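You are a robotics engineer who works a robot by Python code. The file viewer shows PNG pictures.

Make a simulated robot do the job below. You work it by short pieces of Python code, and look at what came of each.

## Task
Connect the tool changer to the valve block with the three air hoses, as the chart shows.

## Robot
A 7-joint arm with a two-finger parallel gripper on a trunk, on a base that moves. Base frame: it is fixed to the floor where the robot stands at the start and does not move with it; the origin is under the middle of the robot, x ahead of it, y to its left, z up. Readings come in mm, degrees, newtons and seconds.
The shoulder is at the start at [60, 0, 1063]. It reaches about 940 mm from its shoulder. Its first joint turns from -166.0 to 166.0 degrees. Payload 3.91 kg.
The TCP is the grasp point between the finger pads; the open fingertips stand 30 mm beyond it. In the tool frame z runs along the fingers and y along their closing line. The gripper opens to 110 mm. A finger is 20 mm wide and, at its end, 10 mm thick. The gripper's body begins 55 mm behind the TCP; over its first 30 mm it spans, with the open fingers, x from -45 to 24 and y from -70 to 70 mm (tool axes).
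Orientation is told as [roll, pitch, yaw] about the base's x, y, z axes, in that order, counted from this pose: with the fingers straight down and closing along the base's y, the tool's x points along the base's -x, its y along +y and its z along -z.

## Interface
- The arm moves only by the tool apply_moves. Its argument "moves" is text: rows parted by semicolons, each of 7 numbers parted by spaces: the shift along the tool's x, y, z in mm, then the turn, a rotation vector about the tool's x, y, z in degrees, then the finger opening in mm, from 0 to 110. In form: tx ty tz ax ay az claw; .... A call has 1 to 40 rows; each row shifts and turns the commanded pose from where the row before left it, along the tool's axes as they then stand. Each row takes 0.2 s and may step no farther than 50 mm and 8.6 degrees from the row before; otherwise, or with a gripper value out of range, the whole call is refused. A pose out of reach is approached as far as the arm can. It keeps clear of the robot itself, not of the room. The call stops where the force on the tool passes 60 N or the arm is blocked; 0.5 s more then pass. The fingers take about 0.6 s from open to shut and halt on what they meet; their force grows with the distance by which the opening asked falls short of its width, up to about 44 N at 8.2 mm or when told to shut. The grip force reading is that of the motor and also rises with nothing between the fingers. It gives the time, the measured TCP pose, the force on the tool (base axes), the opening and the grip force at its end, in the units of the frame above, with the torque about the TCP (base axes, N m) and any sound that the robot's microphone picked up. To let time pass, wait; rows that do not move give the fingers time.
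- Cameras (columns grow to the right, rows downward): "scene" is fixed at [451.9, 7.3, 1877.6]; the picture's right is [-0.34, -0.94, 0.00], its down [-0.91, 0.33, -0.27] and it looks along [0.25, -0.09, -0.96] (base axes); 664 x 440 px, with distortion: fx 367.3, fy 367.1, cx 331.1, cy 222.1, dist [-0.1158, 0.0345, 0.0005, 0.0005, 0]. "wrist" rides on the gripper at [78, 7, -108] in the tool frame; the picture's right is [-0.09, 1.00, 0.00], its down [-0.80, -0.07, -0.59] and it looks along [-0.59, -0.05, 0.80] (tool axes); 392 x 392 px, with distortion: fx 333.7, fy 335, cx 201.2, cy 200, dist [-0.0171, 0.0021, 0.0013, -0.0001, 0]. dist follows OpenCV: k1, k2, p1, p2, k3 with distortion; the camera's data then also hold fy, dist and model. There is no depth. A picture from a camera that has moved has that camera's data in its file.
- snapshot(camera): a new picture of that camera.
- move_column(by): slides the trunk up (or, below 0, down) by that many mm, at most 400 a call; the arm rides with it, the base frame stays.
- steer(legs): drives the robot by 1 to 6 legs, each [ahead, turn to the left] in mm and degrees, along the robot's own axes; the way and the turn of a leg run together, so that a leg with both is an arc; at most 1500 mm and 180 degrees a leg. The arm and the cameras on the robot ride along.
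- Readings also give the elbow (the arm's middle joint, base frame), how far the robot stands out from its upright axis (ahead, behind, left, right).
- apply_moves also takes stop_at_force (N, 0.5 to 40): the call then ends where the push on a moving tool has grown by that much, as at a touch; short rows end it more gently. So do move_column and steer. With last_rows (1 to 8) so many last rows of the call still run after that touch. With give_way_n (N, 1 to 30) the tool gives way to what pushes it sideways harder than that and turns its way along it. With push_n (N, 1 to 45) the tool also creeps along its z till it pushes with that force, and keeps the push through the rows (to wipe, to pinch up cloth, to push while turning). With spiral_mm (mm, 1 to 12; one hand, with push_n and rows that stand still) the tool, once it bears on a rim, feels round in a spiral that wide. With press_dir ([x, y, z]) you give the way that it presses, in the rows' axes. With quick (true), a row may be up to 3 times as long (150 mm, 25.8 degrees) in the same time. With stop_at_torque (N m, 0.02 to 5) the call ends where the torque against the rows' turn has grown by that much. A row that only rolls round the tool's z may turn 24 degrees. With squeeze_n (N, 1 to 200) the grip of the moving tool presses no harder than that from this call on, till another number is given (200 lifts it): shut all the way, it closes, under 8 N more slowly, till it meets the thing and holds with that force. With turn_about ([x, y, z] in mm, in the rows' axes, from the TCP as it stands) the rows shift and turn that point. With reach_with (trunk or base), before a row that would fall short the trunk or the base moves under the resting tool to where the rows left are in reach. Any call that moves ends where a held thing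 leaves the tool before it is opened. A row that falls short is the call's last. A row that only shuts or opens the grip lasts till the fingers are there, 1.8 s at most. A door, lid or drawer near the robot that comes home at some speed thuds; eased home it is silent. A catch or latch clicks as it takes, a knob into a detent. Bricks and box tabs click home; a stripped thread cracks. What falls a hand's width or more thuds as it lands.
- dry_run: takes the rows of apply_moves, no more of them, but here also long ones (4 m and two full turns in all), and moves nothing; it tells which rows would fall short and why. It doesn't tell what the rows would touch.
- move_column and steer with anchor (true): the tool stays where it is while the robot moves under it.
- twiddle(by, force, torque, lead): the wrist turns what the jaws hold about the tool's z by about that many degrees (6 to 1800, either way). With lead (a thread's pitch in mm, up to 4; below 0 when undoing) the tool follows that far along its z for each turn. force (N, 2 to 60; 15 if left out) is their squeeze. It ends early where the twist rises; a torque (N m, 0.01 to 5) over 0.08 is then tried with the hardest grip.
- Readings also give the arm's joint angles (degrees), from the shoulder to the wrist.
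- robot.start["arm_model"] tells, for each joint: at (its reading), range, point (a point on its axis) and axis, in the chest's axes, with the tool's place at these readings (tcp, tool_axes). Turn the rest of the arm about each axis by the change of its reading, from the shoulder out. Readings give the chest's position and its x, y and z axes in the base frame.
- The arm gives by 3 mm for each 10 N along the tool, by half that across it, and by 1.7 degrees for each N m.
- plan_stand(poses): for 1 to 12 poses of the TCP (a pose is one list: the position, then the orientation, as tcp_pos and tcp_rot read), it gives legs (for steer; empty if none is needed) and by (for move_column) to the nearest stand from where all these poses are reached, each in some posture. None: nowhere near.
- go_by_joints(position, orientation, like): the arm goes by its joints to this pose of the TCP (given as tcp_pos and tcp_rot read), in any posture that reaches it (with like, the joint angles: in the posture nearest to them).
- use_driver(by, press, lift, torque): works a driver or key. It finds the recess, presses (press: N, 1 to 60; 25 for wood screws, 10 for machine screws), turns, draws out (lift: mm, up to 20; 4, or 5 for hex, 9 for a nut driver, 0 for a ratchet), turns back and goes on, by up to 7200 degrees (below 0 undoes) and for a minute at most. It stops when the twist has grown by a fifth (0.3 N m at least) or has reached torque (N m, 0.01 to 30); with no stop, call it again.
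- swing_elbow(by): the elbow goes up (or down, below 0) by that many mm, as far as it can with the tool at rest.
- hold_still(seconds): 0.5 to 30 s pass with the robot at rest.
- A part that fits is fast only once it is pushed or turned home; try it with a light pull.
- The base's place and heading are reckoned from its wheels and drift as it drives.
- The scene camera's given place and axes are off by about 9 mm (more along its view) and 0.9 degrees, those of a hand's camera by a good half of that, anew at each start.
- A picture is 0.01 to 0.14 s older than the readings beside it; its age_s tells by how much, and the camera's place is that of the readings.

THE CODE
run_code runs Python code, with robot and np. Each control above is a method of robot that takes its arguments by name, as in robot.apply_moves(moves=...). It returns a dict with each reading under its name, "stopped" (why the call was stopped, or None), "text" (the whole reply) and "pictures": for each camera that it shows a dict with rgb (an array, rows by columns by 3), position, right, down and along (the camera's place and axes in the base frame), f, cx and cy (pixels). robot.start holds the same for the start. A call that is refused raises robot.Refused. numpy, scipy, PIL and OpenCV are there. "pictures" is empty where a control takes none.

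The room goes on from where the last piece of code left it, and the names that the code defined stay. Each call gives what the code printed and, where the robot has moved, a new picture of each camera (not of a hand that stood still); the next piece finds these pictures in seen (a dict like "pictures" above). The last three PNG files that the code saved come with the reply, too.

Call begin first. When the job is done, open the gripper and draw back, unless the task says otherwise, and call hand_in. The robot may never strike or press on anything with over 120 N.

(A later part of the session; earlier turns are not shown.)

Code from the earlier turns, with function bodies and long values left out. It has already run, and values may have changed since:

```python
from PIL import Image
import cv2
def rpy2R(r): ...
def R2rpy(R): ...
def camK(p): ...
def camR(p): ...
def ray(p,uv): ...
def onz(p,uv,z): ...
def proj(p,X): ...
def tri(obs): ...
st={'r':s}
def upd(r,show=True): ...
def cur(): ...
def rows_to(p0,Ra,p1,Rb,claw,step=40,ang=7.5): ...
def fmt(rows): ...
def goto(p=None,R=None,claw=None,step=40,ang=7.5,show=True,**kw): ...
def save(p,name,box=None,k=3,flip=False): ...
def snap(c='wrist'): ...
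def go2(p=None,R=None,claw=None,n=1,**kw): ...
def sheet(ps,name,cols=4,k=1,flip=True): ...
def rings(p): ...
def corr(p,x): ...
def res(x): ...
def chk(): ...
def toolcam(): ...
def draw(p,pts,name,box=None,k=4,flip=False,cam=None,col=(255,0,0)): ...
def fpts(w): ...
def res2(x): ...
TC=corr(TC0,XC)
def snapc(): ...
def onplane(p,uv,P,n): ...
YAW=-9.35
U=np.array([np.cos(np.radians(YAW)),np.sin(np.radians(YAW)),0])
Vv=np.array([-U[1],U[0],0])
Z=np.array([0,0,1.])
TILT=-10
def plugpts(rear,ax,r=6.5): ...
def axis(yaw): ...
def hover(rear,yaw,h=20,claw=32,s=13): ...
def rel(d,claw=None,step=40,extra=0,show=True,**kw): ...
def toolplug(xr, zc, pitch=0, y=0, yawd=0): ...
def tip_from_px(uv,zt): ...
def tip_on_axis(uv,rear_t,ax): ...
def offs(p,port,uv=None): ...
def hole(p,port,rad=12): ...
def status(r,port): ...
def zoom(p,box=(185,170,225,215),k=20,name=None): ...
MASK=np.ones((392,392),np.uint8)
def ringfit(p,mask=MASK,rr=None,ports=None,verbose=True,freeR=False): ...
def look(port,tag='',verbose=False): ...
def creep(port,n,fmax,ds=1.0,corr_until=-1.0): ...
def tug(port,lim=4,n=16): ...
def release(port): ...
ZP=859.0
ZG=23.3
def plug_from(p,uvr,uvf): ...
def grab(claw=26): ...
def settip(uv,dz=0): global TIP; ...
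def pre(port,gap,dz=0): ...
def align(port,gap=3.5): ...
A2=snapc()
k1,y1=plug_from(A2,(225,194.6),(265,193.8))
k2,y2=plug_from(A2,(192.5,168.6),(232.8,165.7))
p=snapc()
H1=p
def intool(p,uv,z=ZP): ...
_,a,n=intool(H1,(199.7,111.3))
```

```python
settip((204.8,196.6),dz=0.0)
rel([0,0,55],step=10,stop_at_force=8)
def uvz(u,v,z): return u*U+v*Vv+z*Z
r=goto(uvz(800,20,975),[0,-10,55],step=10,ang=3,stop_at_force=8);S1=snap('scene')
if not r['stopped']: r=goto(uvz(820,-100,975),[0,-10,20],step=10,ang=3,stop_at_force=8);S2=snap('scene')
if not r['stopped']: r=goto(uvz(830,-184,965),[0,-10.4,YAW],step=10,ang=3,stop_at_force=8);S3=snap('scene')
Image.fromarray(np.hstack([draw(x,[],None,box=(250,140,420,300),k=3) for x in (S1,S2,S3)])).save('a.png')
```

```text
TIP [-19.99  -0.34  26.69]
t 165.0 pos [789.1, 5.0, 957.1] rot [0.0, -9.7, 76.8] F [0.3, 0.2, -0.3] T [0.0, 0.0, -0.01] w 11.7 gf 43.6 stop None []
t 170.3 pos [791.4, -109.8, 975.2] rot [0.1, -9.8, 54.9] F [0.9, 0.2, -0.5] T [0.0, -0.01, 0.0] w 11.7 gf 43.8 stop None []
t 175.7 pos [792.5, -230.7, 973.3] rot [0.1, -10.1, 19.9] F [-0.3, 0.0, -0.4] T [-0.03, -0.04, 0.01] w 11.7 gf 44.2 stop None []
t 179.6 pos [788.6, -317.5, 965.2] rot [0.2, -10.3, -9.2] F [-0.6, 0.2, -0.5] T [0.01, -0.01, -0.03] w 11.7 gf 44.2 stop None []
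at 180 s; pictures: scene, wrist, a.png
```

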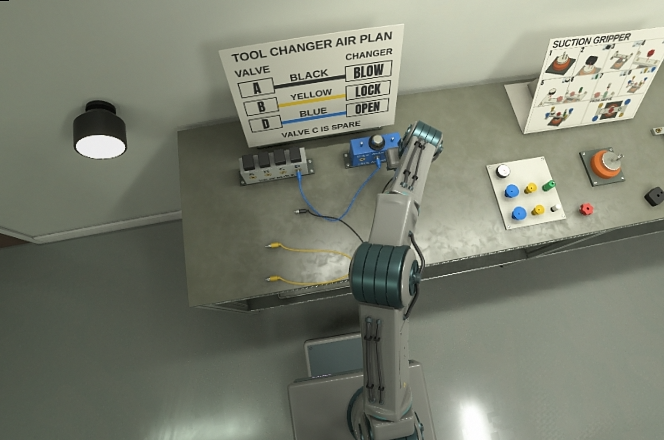

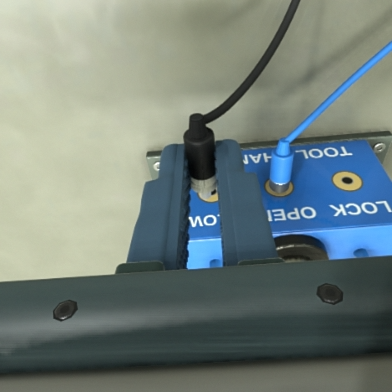

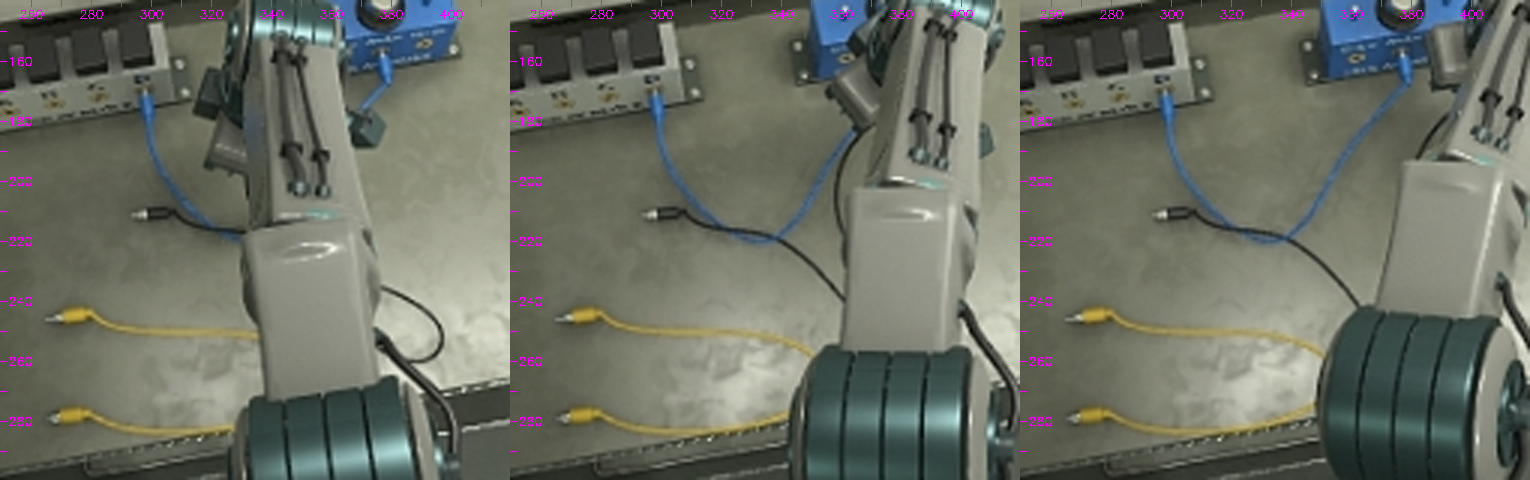

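```python
pre('BLOW',30);pre('BLOW',10)
e,q=align('BLOW')
Image.fromarray(np.hstack([zoom(q),draw(q,[],None,box=(160,110,240,210),k=9)])).save('a.png')
```

```text
t 182.5 pos [796.1, -315.7, 924.0] rot [-0.2, -10.7, -9.1] F [0.2, -0.2, -0.2] T [0.02, 0.02, -0.02] w 11.7 gf 43.8 stop None []
t 184.4 pos [814.3, -321.7, 925.5] rot [0.4, -10.6, -9.4] F [0.5, 1.3, 0.2] T [-0.01, -0.01, -0.01] w 11.7 gf 43.3 stop None []
  ringfit n {'BLOW': 26, 'OPEN': 37, 'LOCK': 36} shift [-2.58 -0.96 -0.03] mad 0.053 R 8.74
 VIS tip-hole u,v,z [-11.31  -1.57   0.59] axis [1.0, 0.0, 0.002] holepx [209.7  210.66]
 VIS tip-hole u,v,z [-3.77  0.15  0.4 ] axis [1.0, 0.001, 0.001] holepx [205.12 201.25]
 VIS tip-hole u,v,z [-3.77  0.12  0.4 ] axis [1.0, 0.001, 0.001] holepx [205.2  201.25]
 VIS tip-hole u,v,z [-2.86 -0.12  0.22] axis [1.0, 0.0, 0.001] holepx [205.51 200.23]
at 187 s; pictures: scene, wrist, a.png
```

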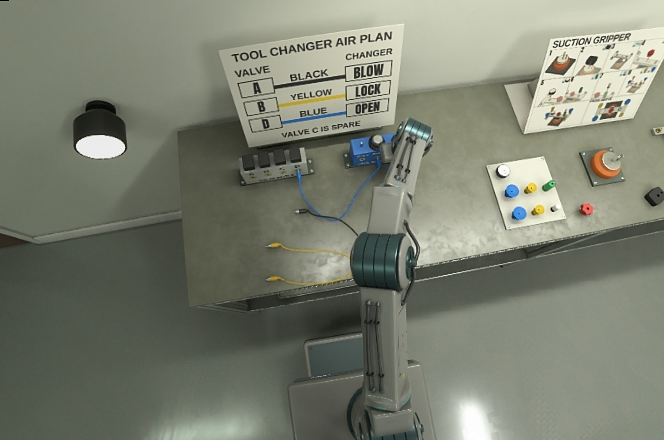

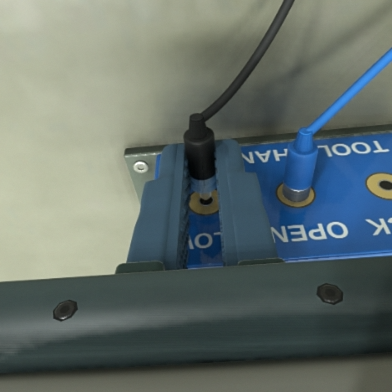

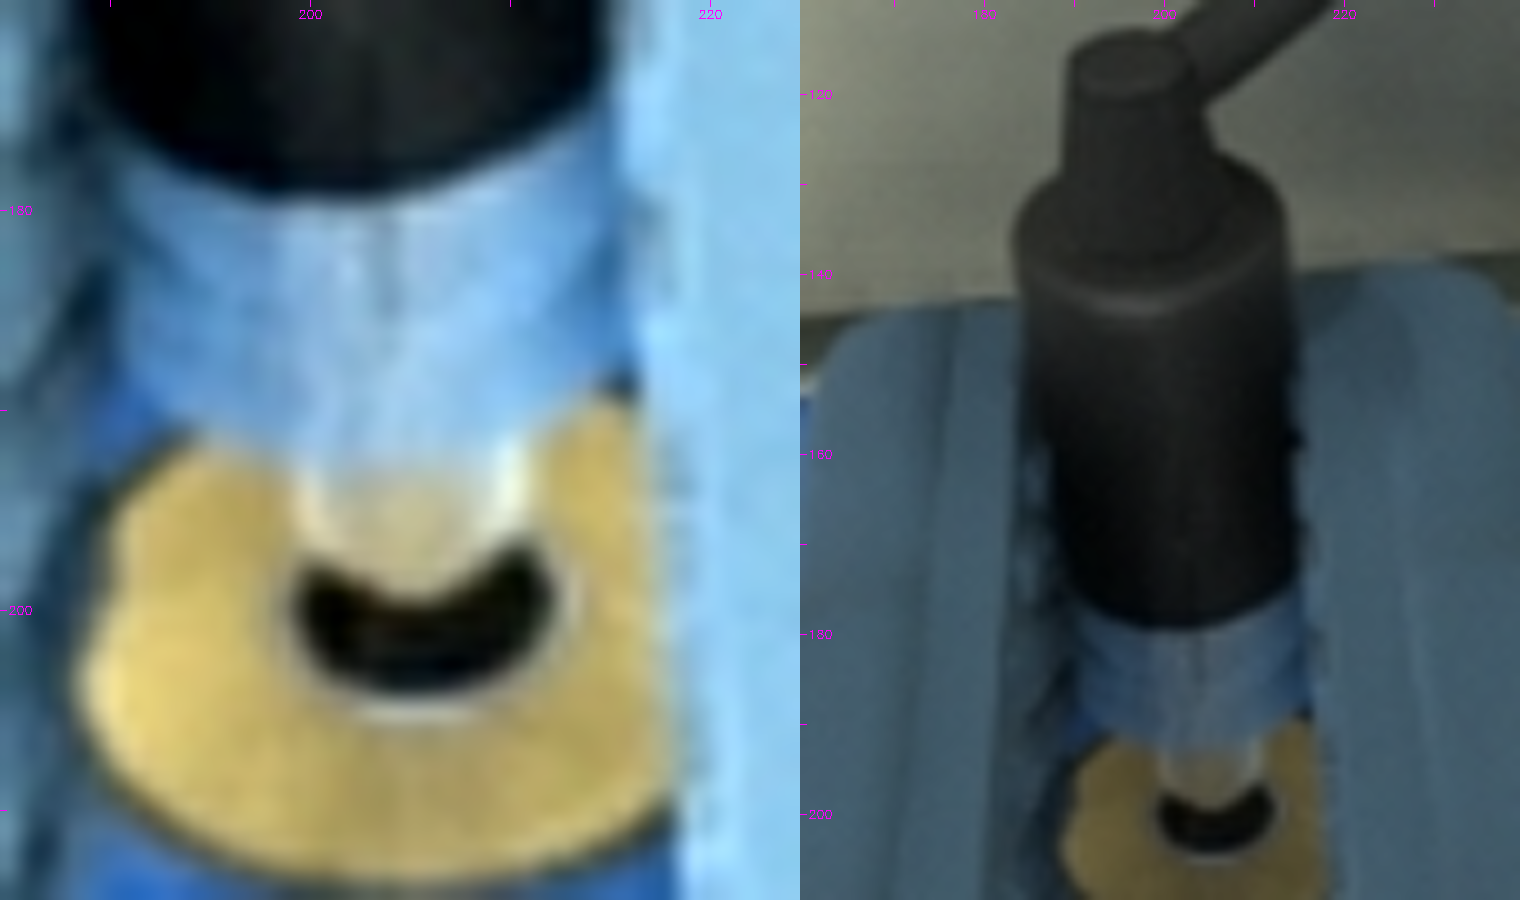

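```python
def insert(port):
    e,q=creep(port,14,6.5,corr_until=-1.5)
    ok=False
    if e[0]>1.8:
        e,q=creep(port,14,18)
        if 'snap' in st['r']['text']:
            e,q=creep(port,6,15);e,q=tug(port);ok=e[0]>7
    Image.fromarray(np.hstack([zoom(q),draw(q,[],None,box=(160,110,240,210),k=9)])).save('a.png')
    print('ok',ok);return ok
ok=insert('BLOW')
```

```text
F [-0.46 -0.89 -0.7 ]   VIS tip-hole u,v,z [-2.89 -0.12  0.08] axis [1.0, 0.0, 0.001] holepx [205.53 200.5 ]
F [-0.1   0.59 -0.5 ]   VIS tip-hole u,v,z [-2.09 -0.38  0.04] axis [1.0, -0.001, -0.0] holepx [205.94 199.4 ]
F [-0.28 -0.76 -0.2 ]   VIS tip-hole u,v,z [ 0.08 -0.14 -0.64] axis [1.0, 0.002, 0.001] holepx [205.1  197.42]
F [1.32 0.01 0.  ]   VIS tip-hole u,v,z [ 0.64 -0.15 -0.54] axis [1.0, -0.0, 0.001] holepx [205.04 196.47]
F [-1.12  1.24  0.4 ]   VIS tip-hole u,v,z [ 0.96 -0.18 -0.5 ] axis [1.0, -0.0, -0.001] holepx [205.04 195.94]
F [-2.25 -1.08  0.4 ]   VIS tip-hole u,v,z [ 1.35 -0.14 -0.42] axis [1.0, -0.002, -0.001] holepx [204.86 195.3 ]
F [-3.73 -0.11 -0.4 ]   VIS tip-hole u,v,z [ 1.98 -0.28 -0.29] axis [1.0, -0.002, -0.0] holepx [205.08 194.13]
F [-5.43 -0.29 -0.5 ]   VIS tip-hole u,v,z [ 2.72 -0.16 -0.5 ] axis [1.0, -0.001, -0.004] holepx [204.68 193.37]
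F [-6.3   0.69  0.  ]   VIS tip-hole u,v,z [ 3.51 -0.2  -0.52] axis [1.0, 0.001, -0.005] holepx [204.63 192.25]
F [-6.97  0.47  0.6 ]   VIS tip-hole u,v,z [ 3.98 -0.12 -0.66] axis [1.0, -0.0, -0.007] holepx [204.35 191.8 ]
F [-7.74  0.25 -0.2 ]   VIS tip-hole u,v,z [ 3.92 -0.16 -0.59] axis [1.0, -0.0, -0.007] holepx [204.49 191.76]
F [-9.52 -0.05  0.  ]   VIS tip-hole u,v,z [ 4.56 -0.13 -0.57] axis [1.0, -0.001, -0.009] holepx [204.27 190.75]
F [-10.32  -0.08   1.5 ]   VIS tip-hole u,v,z [ 4.83 -0.17 -0.48] axis [1.0, -0.0, -0.008] holepx [204.31 190.22]
F [-12.23  -0.19   0.6 ]   VIS tip-hole u,v,z [ 5.68 -0.09 -0.59] axis [1.0, -0.0, -0.011] holepx [203.98 189.11]
F [-9.21 -0.1   0.  ]   VIS tip-hole u,v,z [ 7.59 -0.14 -0.62] axis [1.0, 0.001, -0.007] holepx [203.77 186.27]
F [-7.91  0.02  1.1 ]  ['heard: snap'] VIS tip-hole u,v,z [ 8.47 -0.18 -0.46] axis [1.0, 0.0, -0.008] holepx [203.67 184.7 ]
F [-9.45  0.17  0.7 ]   VIS tip-hole u,v,z [ 9.22 -0.17 -0.5 ] axis [1.0, -0.001, -0.011] holepx [203.49 183.59]
F [-12.59   0.16   0.4 ]   VIS tip-hole u,v,z [ 9.39 -0.12 -0.55] axis [1.0, 0.002, -0.013] holepx [203.37 183.3 ]
F [-15.19   1.15  -0.8 ]   VIS tip-hole u,v,z [ 9.34 -0.13 -0.5 ] axis [1.0, 0.001, -0.018] holepx [203.42 183.32]
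pull F [-11.     0.32   2.2 ]  VIS tip-hole u,v,z [ 9.33 -0.14 -0.53] axis [1.0, 0.002, -0.012] holepx [203.46 183.4 ]
pull F [-6.38 -0.04  1.4 ]  VIS tip-hole u,v,z [ 9.4  -0.12 -0.47] axis [1.0, 0.003, -0.004] holepx [203.44 183.31]
pull F [-4.03 -0.16  1.6 ]  VIS tip-hole u,v,z [ 9.36 -0.12 -0.52] axis [1.0, 0.003, -0.004] holepx [203.41 183.53]
pull F [-0.49  0.53  0.1 ]  VIS tip-hole u,v,z [ 9.36 -0.11 -0.52] axis [1.0, 0.002, -0.002] holepx [203.37 183.52]
pull F [ 4.9  -1.42  0.6 ]  VIS tip-hole u,v,z [ 9.33 -0.13 -0.37] axis [1.0, 0.0, 0.007] holepx [203.44 183.5 ]
ok True
at 208 s; pictures: scene, wrist, a.png
```

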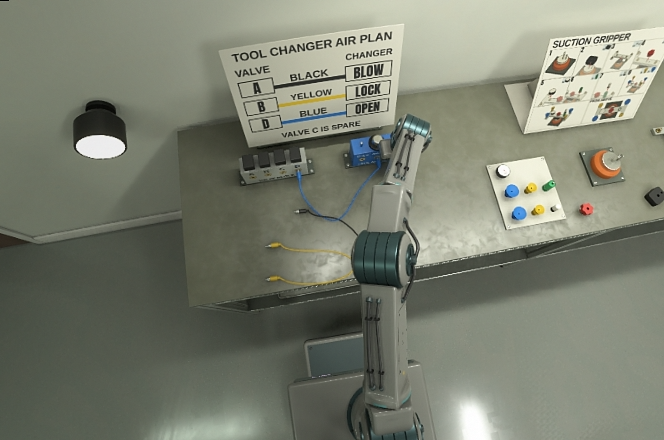

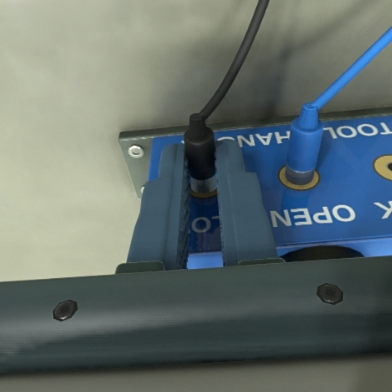

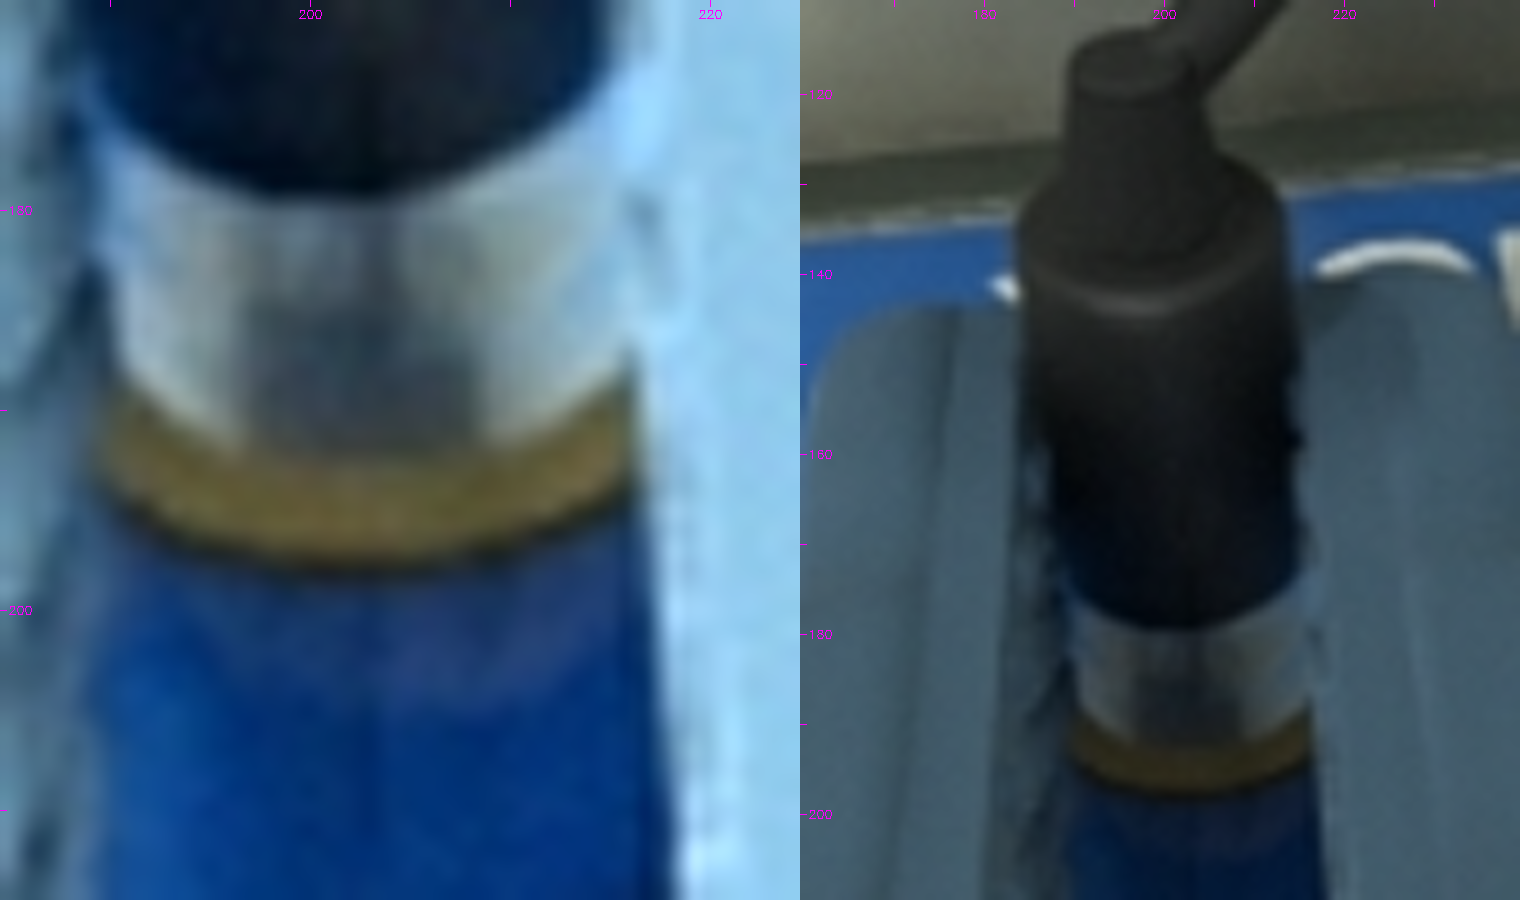

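```python
release('BLOW')
goto([745,-20,990],[0,0,-10],claw=110);goto([745,-20,960],[0,15,-10]);A2=snapc();draw(A2,[],'a.png',k=4,box=(0,50,392,250))
```

```text
before release F [-4.34 -0.11  2.1 ] VIS tip-hole u,v,z [ 9.08 -0.19 -0.23] axis [1.0, -0.001, -0.001] holepx [203.56 183.5 ]
t 212.0 pos [835.9, -324.4, 923.6] rot [0.4, -10.4, -9.5] F [-2.6, -0.6, 2.2] T [0.06, 0.03, 0.06] w 25.7 gf 0.0 stop None []
t 213.0 pos [833.9, -322.1, 944.6] rot [0.4, -10.5, -9.5] F [0.3, 0.2, 0.3] T [-0.02, -0.01, -0.04] w 25.8 gf 0.0 stop None []
t 214.1 pos [803.1, -318.6, 993.4] rot [0.3, -10.4, -9.4] F [-0.3, 0.1, 0.4] T [-0.01, 0.04, -0.02] w 25.8 gf 0.1 stop None []
t 216.1 pos [746.7, -17.6, 991.2] rot [-0.1, -0.4, -9.8] F [-0.9, -0.5, 0.0] T [0.01, -0.01, 0.0] w 110.1 gf 0.0 stop None []
t 217.2 pos [743.4, -21.2, 957.2] rot [0.2, 15.5, -10.2] F [0.1, 0.1, -0.7] T [0.0, -0.03, 0.02] w 110.1 gf 0.0 stop None []
at 217 s; pictures: scene, wrist, a.png
```

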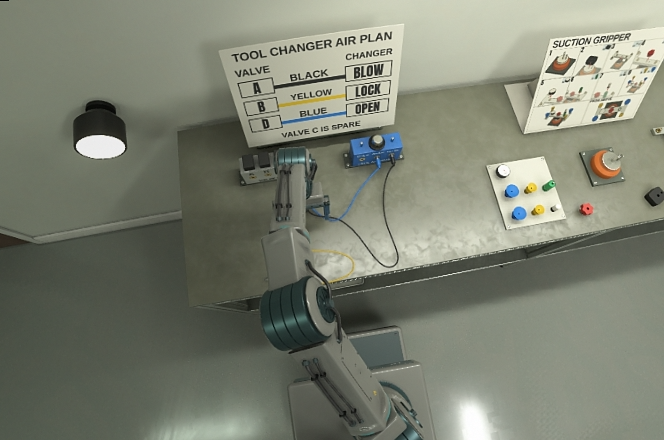

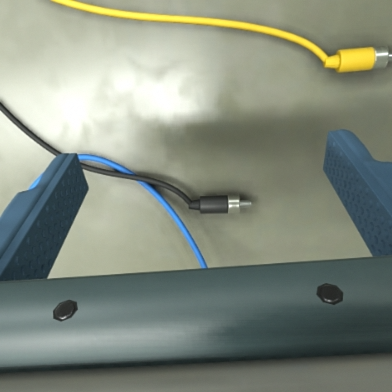

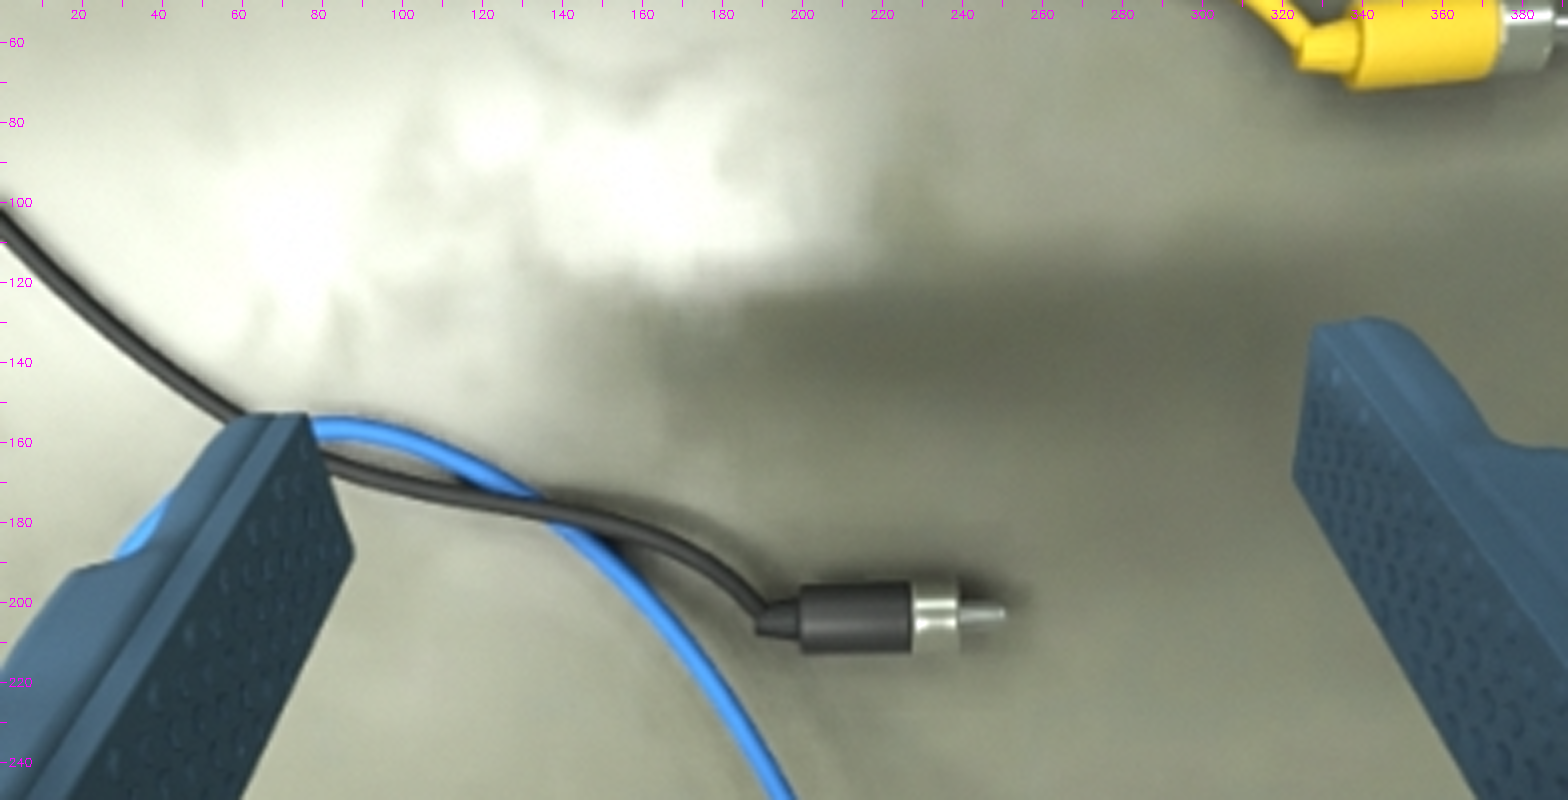

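```python
k2,y2=plug_from(A2,(199.5,204.3),(239,203.2))
goto([780,0,960],[0,TILT,y2],claw=40)
hover(k2,y2,h=22,claw=24,s=14)
p=snapc();draw(p,proj(p,plugpts(k2,axis(y2))),'a.png',box=(130,60,290,210),k=6);H1=p
```

```text
rear [784.13 -35.92 859.  ] len 28.3 yaw 76.6
t 220.1 pos [780.8, 1.2, 962.0] rot [-0.4, -9.9, 76.8] F [-0.7, 0.0, -0.6] T [-0.02, -0.01, -0.01] w 39.9 gf 0.1 stop None []
t 221.5 pos [785.4, -26.0, 904.3] rot [0.1, -10.1, 76.2] F [-0.1, 0.5, -0.1] T [0.02, -0.01, -0.01] w 23.6 gf 0.1 stop None []
at 222 s; pictures: scene, wrist, a.png
```

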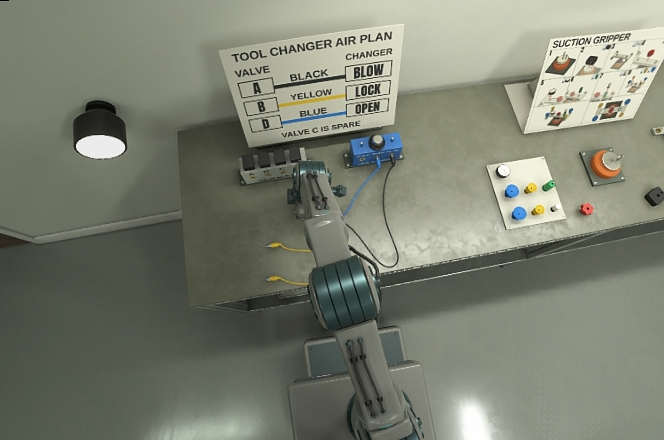

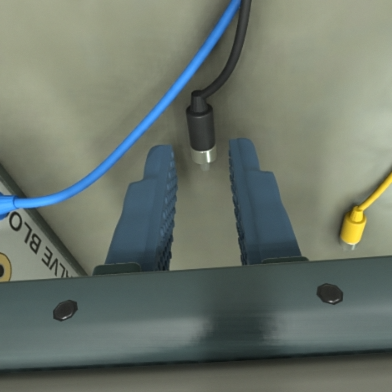

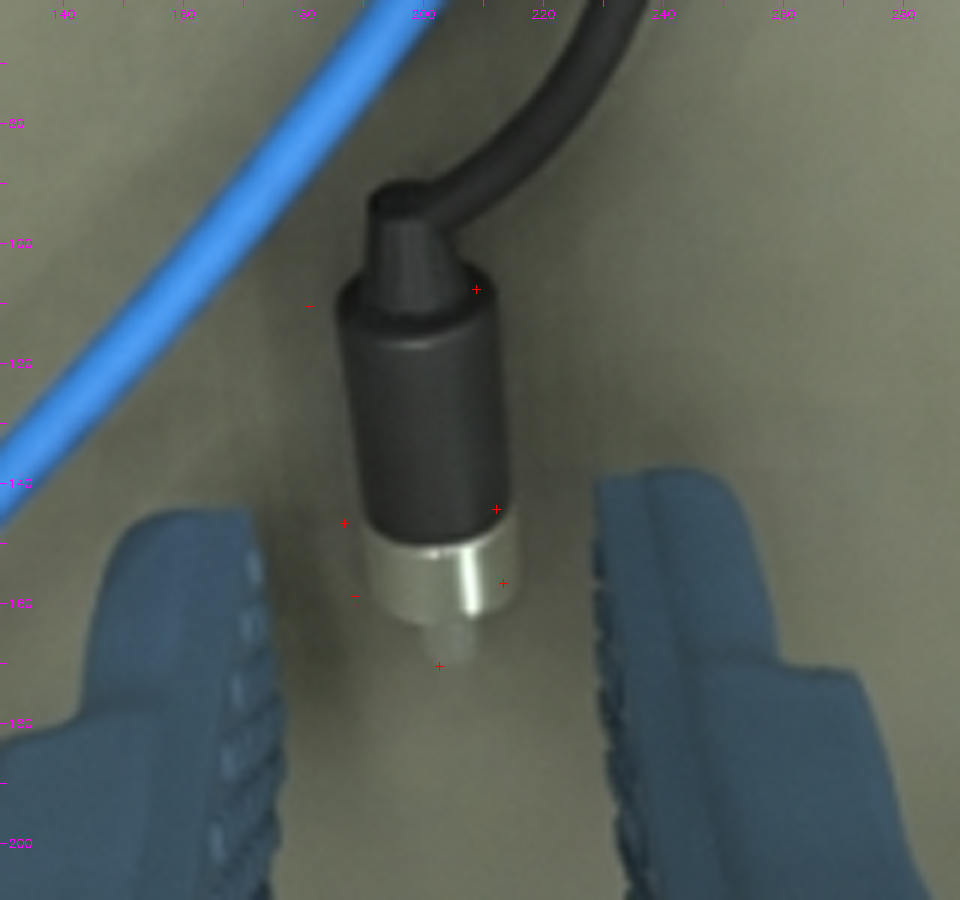

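```python
c,a,n=intool(H1,(198.8,109.5));c2,_,_=intool(H1,(203.3,156.8));print(c,c2)
rel((c[0]+13.0)*a+0.5*(c[1]+c2[1])*n,claw=21,extra=2)
G=grab(claw=21)
```

```text
[-13.75   0.49  23.06] [14.38  0.08 23.06]
t 222.3 pos [784.6, -25.4, 906.4] rot [0.1, -10.1, 76.2] F [-0.8, 0.5, -0.4] T [-0.02, 0.01, 0.01] w 21.0 gf 0.1 stop None []
t 223.5 pos [783.0, -26.9, 884.3] rot [0.2, -10.1, 76.2] F [0.0, 0.2, 0.1] T [-0.01, 0.01, -0.03] w 21.0 gf 0.1 stop None []
t 225.7 pos [784.6, -27.8, 881.2] rot [0.1, -10.1, 76.2] F [0.2, -0.8, 1.0] T [0.0, -0.06, -0.04] w 21.0 gf 0.1 stop stopped in row 8: the force on the tool changed by as much as was asked; the commanded pose now lies on the row's line, as far along as the tool got []
t 227.5 pos [784.9, -27.5, 881.2] rot [0.1, -10.1, 76.2] F [-0.1, 1.1, -1.0] T [0.01, -0.01, -0.03] w 11.6 gf 43.7 stop None []
t 228.6 pos [785.6, -27.9, 902.6] rot [0.1, -10.1, 76.2] F [1.3, -0.1, -0.2] T [0.01, -0.02, 0.01] w 11.6 gf 44.0 stop None []
at 229 s; pictures: scene, wrist, a.png
```

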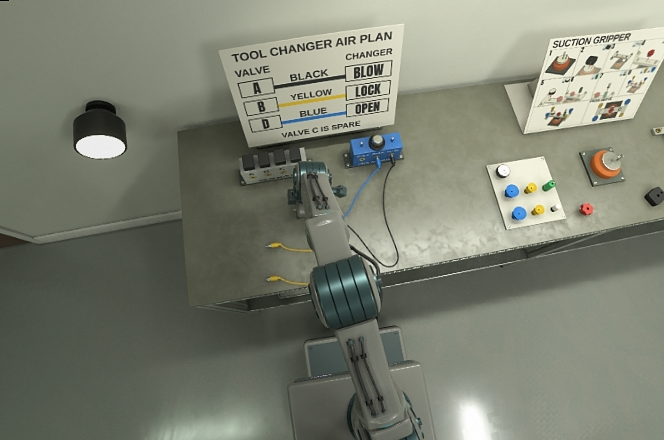

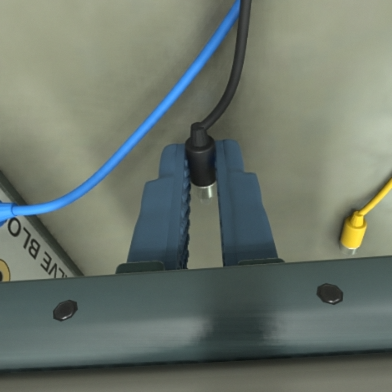

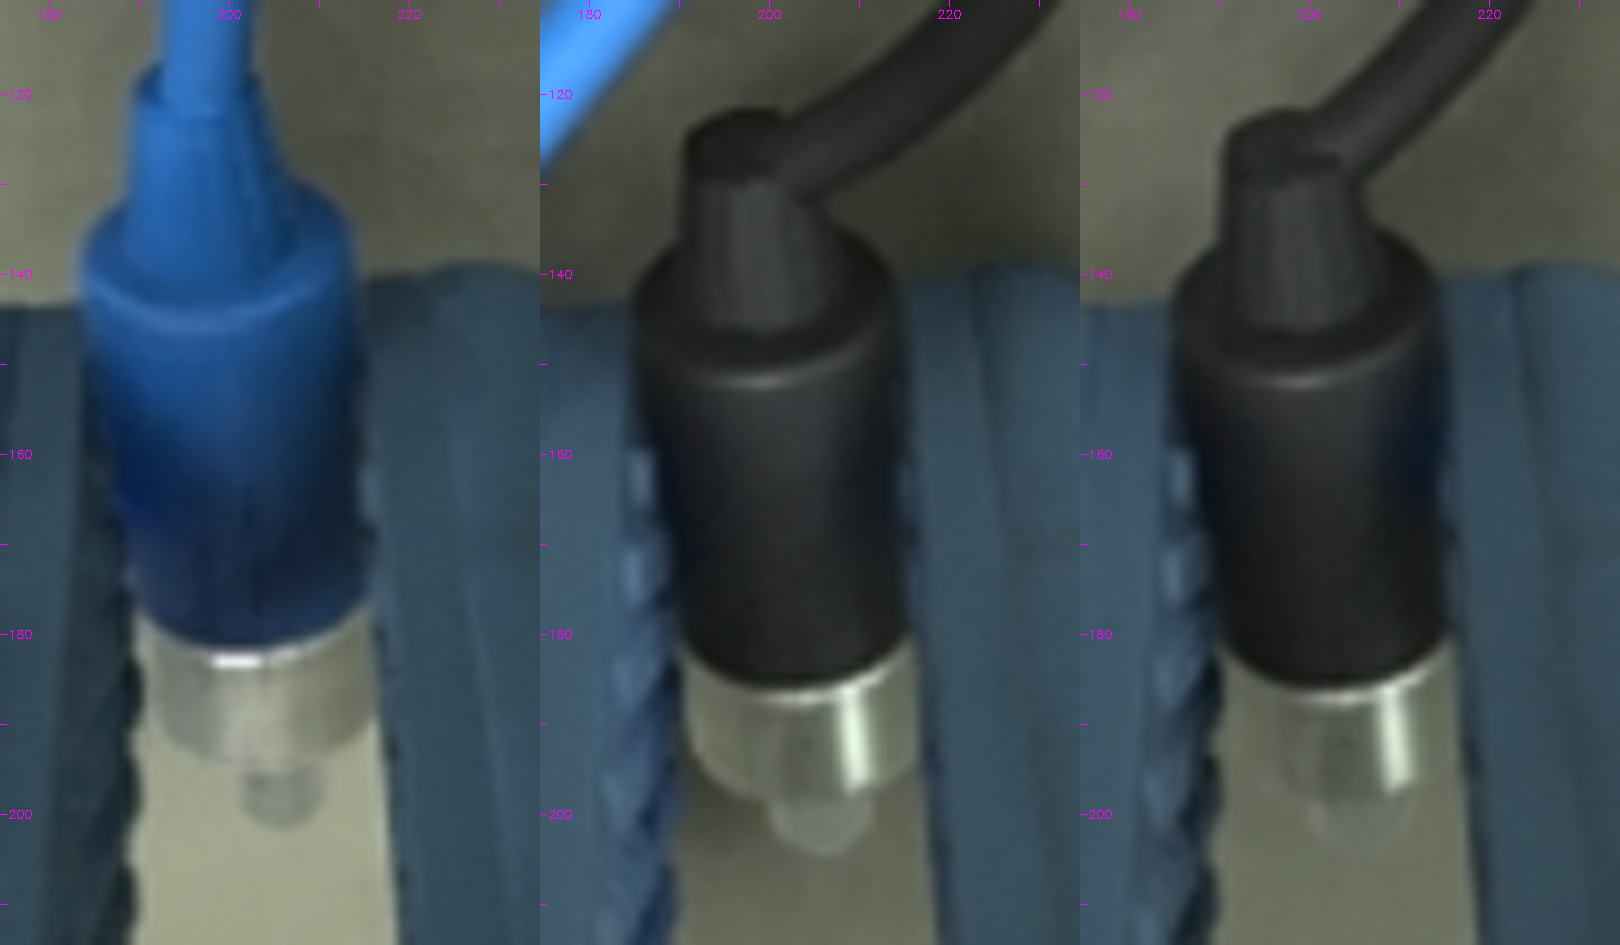

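```python
settip((205.7,202.0),dz=0.3)
cv2.fillPoly(MASK,[np.array([(188,190),(220,190),(220,199),(213,200),(212,207),(199,207),(198,201),(188,196)])],0)
r=goto(uvz(785,150,915),[0,-10,65],step=10,ang=3,stop_at_force=4);S1=snap('scene')
if not r['stopped']: r=goto(uvz(805,205,925),[0,-10,30],step=10,ang=3,stop_at_force=4);S2=snap('scene')
if not r['stopped']: r=goto(uvz(835,226,925),[0,-10.4,YAW],step=10,ang=3,stop_at_force=4);S3=snap('scene')
Image.fromarray(np.hstack([draw(x,[],None,box=(240,140,410,300),k=3) for x in (S1,S2,S3)])).save('a.png')
```

```text
TIP [-24.09  -0.25  27.74]
t 231.1 pos [798.7, 23.4, 914.0] rot [-0.1, -10.0, 64.9] F [-0.4, 0.1, 0.1] T [-0.03, 0.01, 0.0] w 11.6 gf 44.3 stop None []
t 233.9 pos [827.2, 67.7, 924.9] rot [-0.1, -9.8, 30.4] F [0.1, 1.1, 0.3] T [0.0, 0.04, 0.02] w 11.6 gf 43.6 stop None []
t 237.3 pos [859.5, 88.7, 923.5] rot [0.2, -10.4, -9.5] F [0.1, -0.7, 0.1] T [0.0, -0.05, 0.02] w 11.6 gf 44.2 stop None []
at 237 s; pictures: scene, wrist, a.png
```

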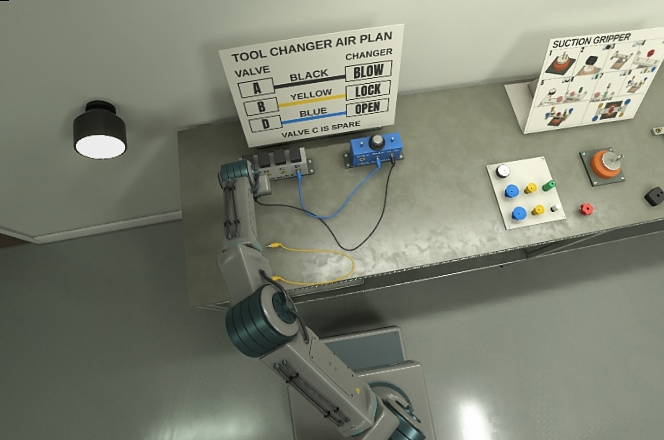

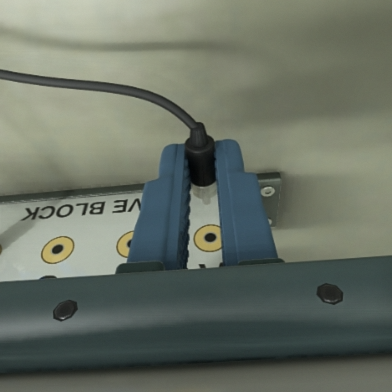

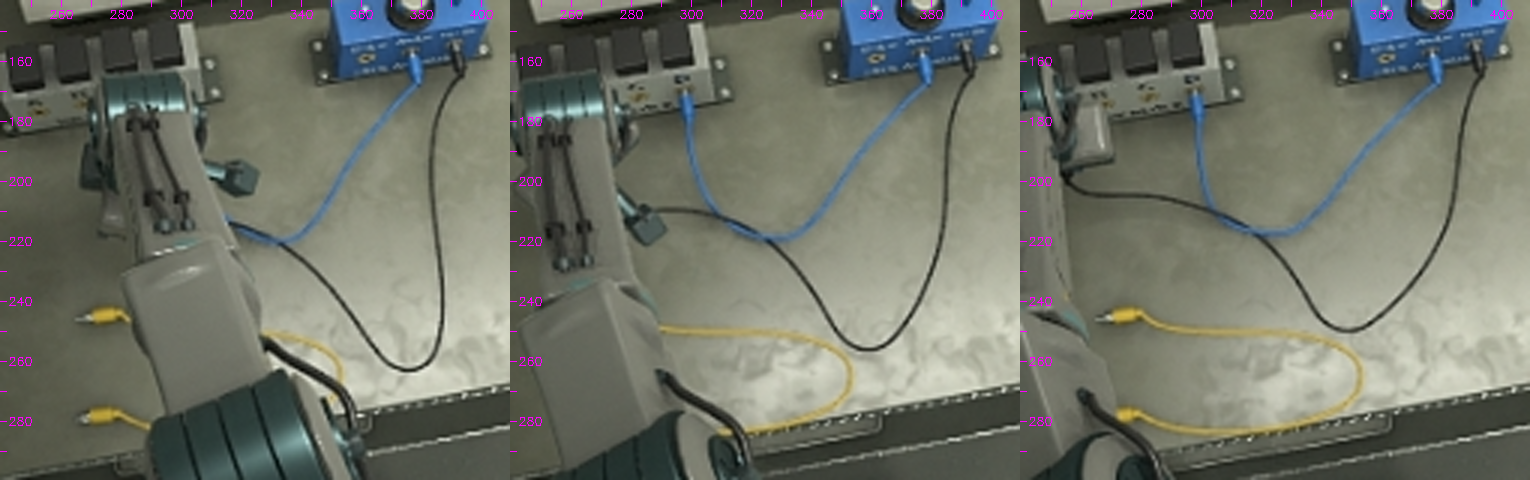

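```python
pre('A',10)
e,q=align('A')
Image.fromarray(np.hstack([zoom(q),draw(q,[],None,box=(160,110,240,210),k=9)])).save('a.png')
```

```text
t 239.3 pos [879.9, 85.8, 924.6] rot [-0.4, -10.4, -9.2] F [-0.9, -0.1, -0.1] T [0.05, -0.01, -0.01] w 11.6 gf 43.6 stop None []
  ringfit n {'C': 60, 'A': 22, 'B': 37} shift [-1.53 -0.97  0.67] mad 0.095 R 8.58
 VIS tip-hole u,v,z [-9.24  0.   -0.03] axis [1.0, 0.001, -0.001] holepx [207.15 214.15]
 VIS tip-hole u,v,z [-2.64 -0.32 -0.45] axis [1.0, -0.0, -0.001] holepx [206.81 206.14]
at 240 s; pictures: scene, wrist, a.png
```

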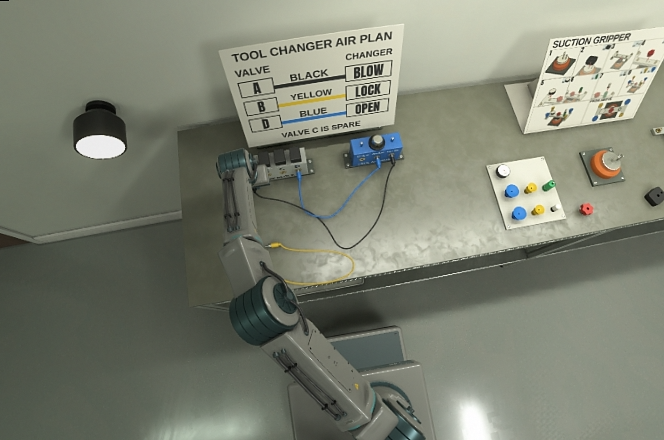

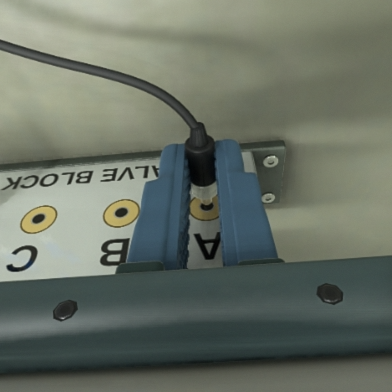

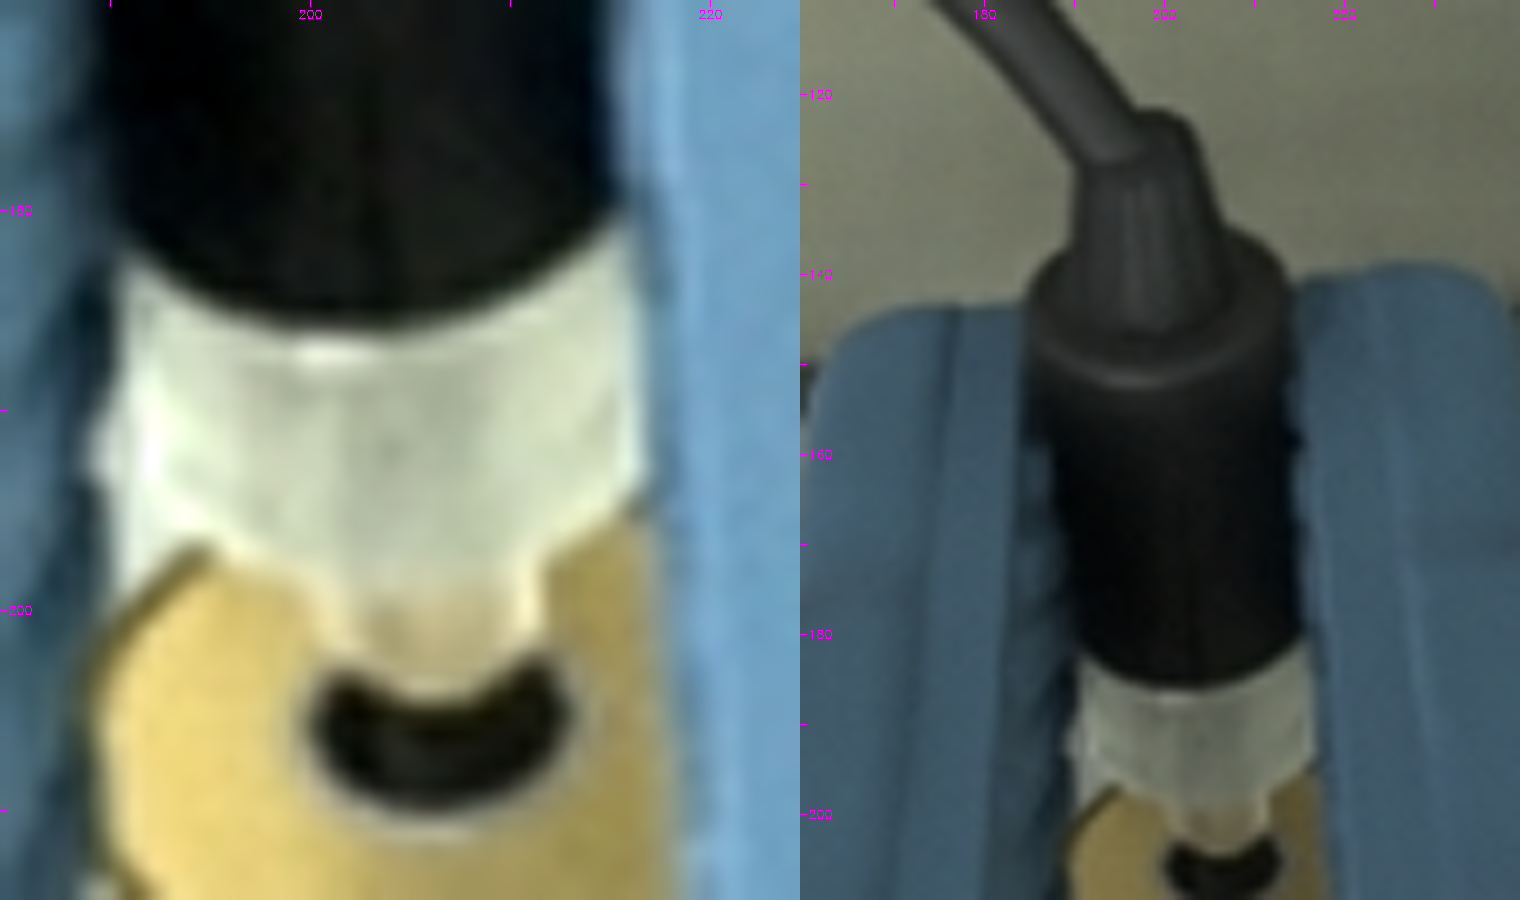

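```python
rel(0.3*Z,show=False)
ok=insert('A')
```

```text
F [-0.1  -0.02 -0.2 ]   VIS tip-hole u,v,z [-1.37  0.12  0.71] axis [1.0, -0.002, 0.001] holepx [205.65 202.81]
F [ 0.48  0.18 -0.1 ]   VIS tip-hole u,v,z [-0.45  0.19  1.36] axis [1.0, -0.001, 0.001] holepx [205.35 200.64]
F [-0.73 -1.13 -1.7 ]   VIS tip-hole u,v,z [ 0.53 -0.37 -0.15] axis [1.0, -0.001, -0.004] holepx [206.38 201.45]
F [-0.56 -0.9  -3.4 ]   VIS tip-hole u,v,z [ 0.49 -0.33 -0.07] axis [1.0, -0.001, -0.004] holepx [206.28 201.37]
F [-2.67 -1.05 -2.6 ]   VIS tip-hole u,v,z [ 1.47 -0.36 -0.16] axis [1.0, -0.0, -0.003] holepx [206.2  200.17]
F [-3.7  -2.74 -3.  ]   VIS tip-hole u,v,z [ 2.07 -0.34 -0.13] axis [1.0, -0.003, -0.004] holepx [206.03 199.28]
F [-3.97 -2.38 -1.3 ]   VIS tip-hole u,v,z [ 2.75 -0.34 -0.13] axis [1.0, -0.005, -0.006] holepx [205.91 198.34]
F [-5.38 -1.8  -1.6 ]   VIS tip-hole u,v,z [ 2.94 -0.37 -0.19] axis [1.0, -0.005, -0.007] holepx [205.94 198.14]
F [-6.65 -3.32 -0.4 ]   VIS tip-hole u,v,z [ 3.97 -0.37 -0.27] axis [1.0, -0.006, -0.008] holepx [205.73 196.81]
F [-7.45 -2.75 -2.9 ]   VIS tip-hole u,v,z [ 4.11 -0.33 -0.08] axis [1.0, -0.002, -0.011] holepx [205.66 196.28]
F [-9.68 -4.63 -2.3 ]   VIS tip-hole u,v,z [ 5.08 -0.38 -0.18] axis [1.0, -0.006, -0.012] holepx [205.55 195.04]
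F [-11.6   -2.82  -1.5 ]   VIS tip-hole u,v,z [ 5.35 -0.41 -0.29] axis [1.0, -0.004, -0.011] holepx [205.56 194.81]
F [-11.06  -4.25  -1.  ]   VIS tip-hole u,v,z [ 5.59 -0.4  -0.3 ] axis [1.0, -0.006, -0.011] holepx [205.5  194.51]
F [-8.78 -2.66 -0.6 ]   VIS tip-hole u,v,z [ 7.6  -0.36 -0.13] axis [1.0, -0.003, -0.009] holepx [205.09 191.32]
F [-8.54 -4.14 -1.5 ]  ['heard: snap'] VIS tip-hole u,v,z [ 9.24 -0.51 -0.4 ] axis [1.0, -0.007, -0.011] holepx [204.99 189.25]
F [-10.82  -3.81  -1.  ]   VIS tip-hole u,v,z [ 9.57 -0.47 -0.38] axis [1.0, -0.004, -0.01] holepx [204.91 188.7 ]
F [-11.88  -4.19  -0.2 ]   VIS tip-hole u,v,z [ 9.62 -0.47 -0.34] axis [1.0, -0.005, -0.011] holepx [204.94 188.58]
F [-14.41  -3.59   0.1 ]   VIS tip-hole u,v,z [ 9.59 -0.46 -0.33] axis [1.0, -0.004, -0.013] holepx [204.94 188.55]
F [-20.06  -3.71   0.4 ]   VIS tip-hole u,v,z [ 9.53 -0.45 -0.44] axis [1.0, -0.003, -0.019] holepx [204.94 188.8 ]
pull F [-13.86  -2.59  -0.2 ]  VIS tip-hole u,v,z [ 9.62 -0.47 -0.41] axis [1.0, -0.003, -0.014] holepx [204.96 188.61]
pull F [-8.43 -0.48 -0.8 ]  VIS tip-hole u,v,z [ 9.44 -0.4  -0.15] axis [1.0, -0.002, -0.008] holepx [204.83 188.64]
pull F [-3.24 -1.85 -0.8 ]  VIS tip-hole u,v,z [ 9.41 -0.38 -0.2 ] axis [1.0, -0.001, -0.004] holepx [204.83 188.86]
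pull F [-0.71 -1.23 -3.9 ]  VIS tip-hole u,v,z [ 9.4  -0.38 -0.18] axis [1.0, -0.001, -0.002] holepx [204.81 188.84]
pull F [ 3.7 -0.3 -2.6]  VIS tip-hole u,v,z [ 9.39 -0.38 -0.11] axis [1.0, -0.001, 0.004] holepx [204.82 188.79]
pull F [ 2.87 -1.45 -2.5 ]  VIS tip-hole u,v,z [ 9.4  -0.38 -0.12] axis [1.0, -0.001, 0.004] holepx [204.83 188.82]
pull F [ 6.43 -0.87 -2.9 ]  VIS tip-hole u,v,z [ 9.37 -0.39 -0.03] axis [1.0, -0.001, 0.007] holepx [204.87 188.77]
ok True
at 264 s; pictures: scene, wrist, a.png
```

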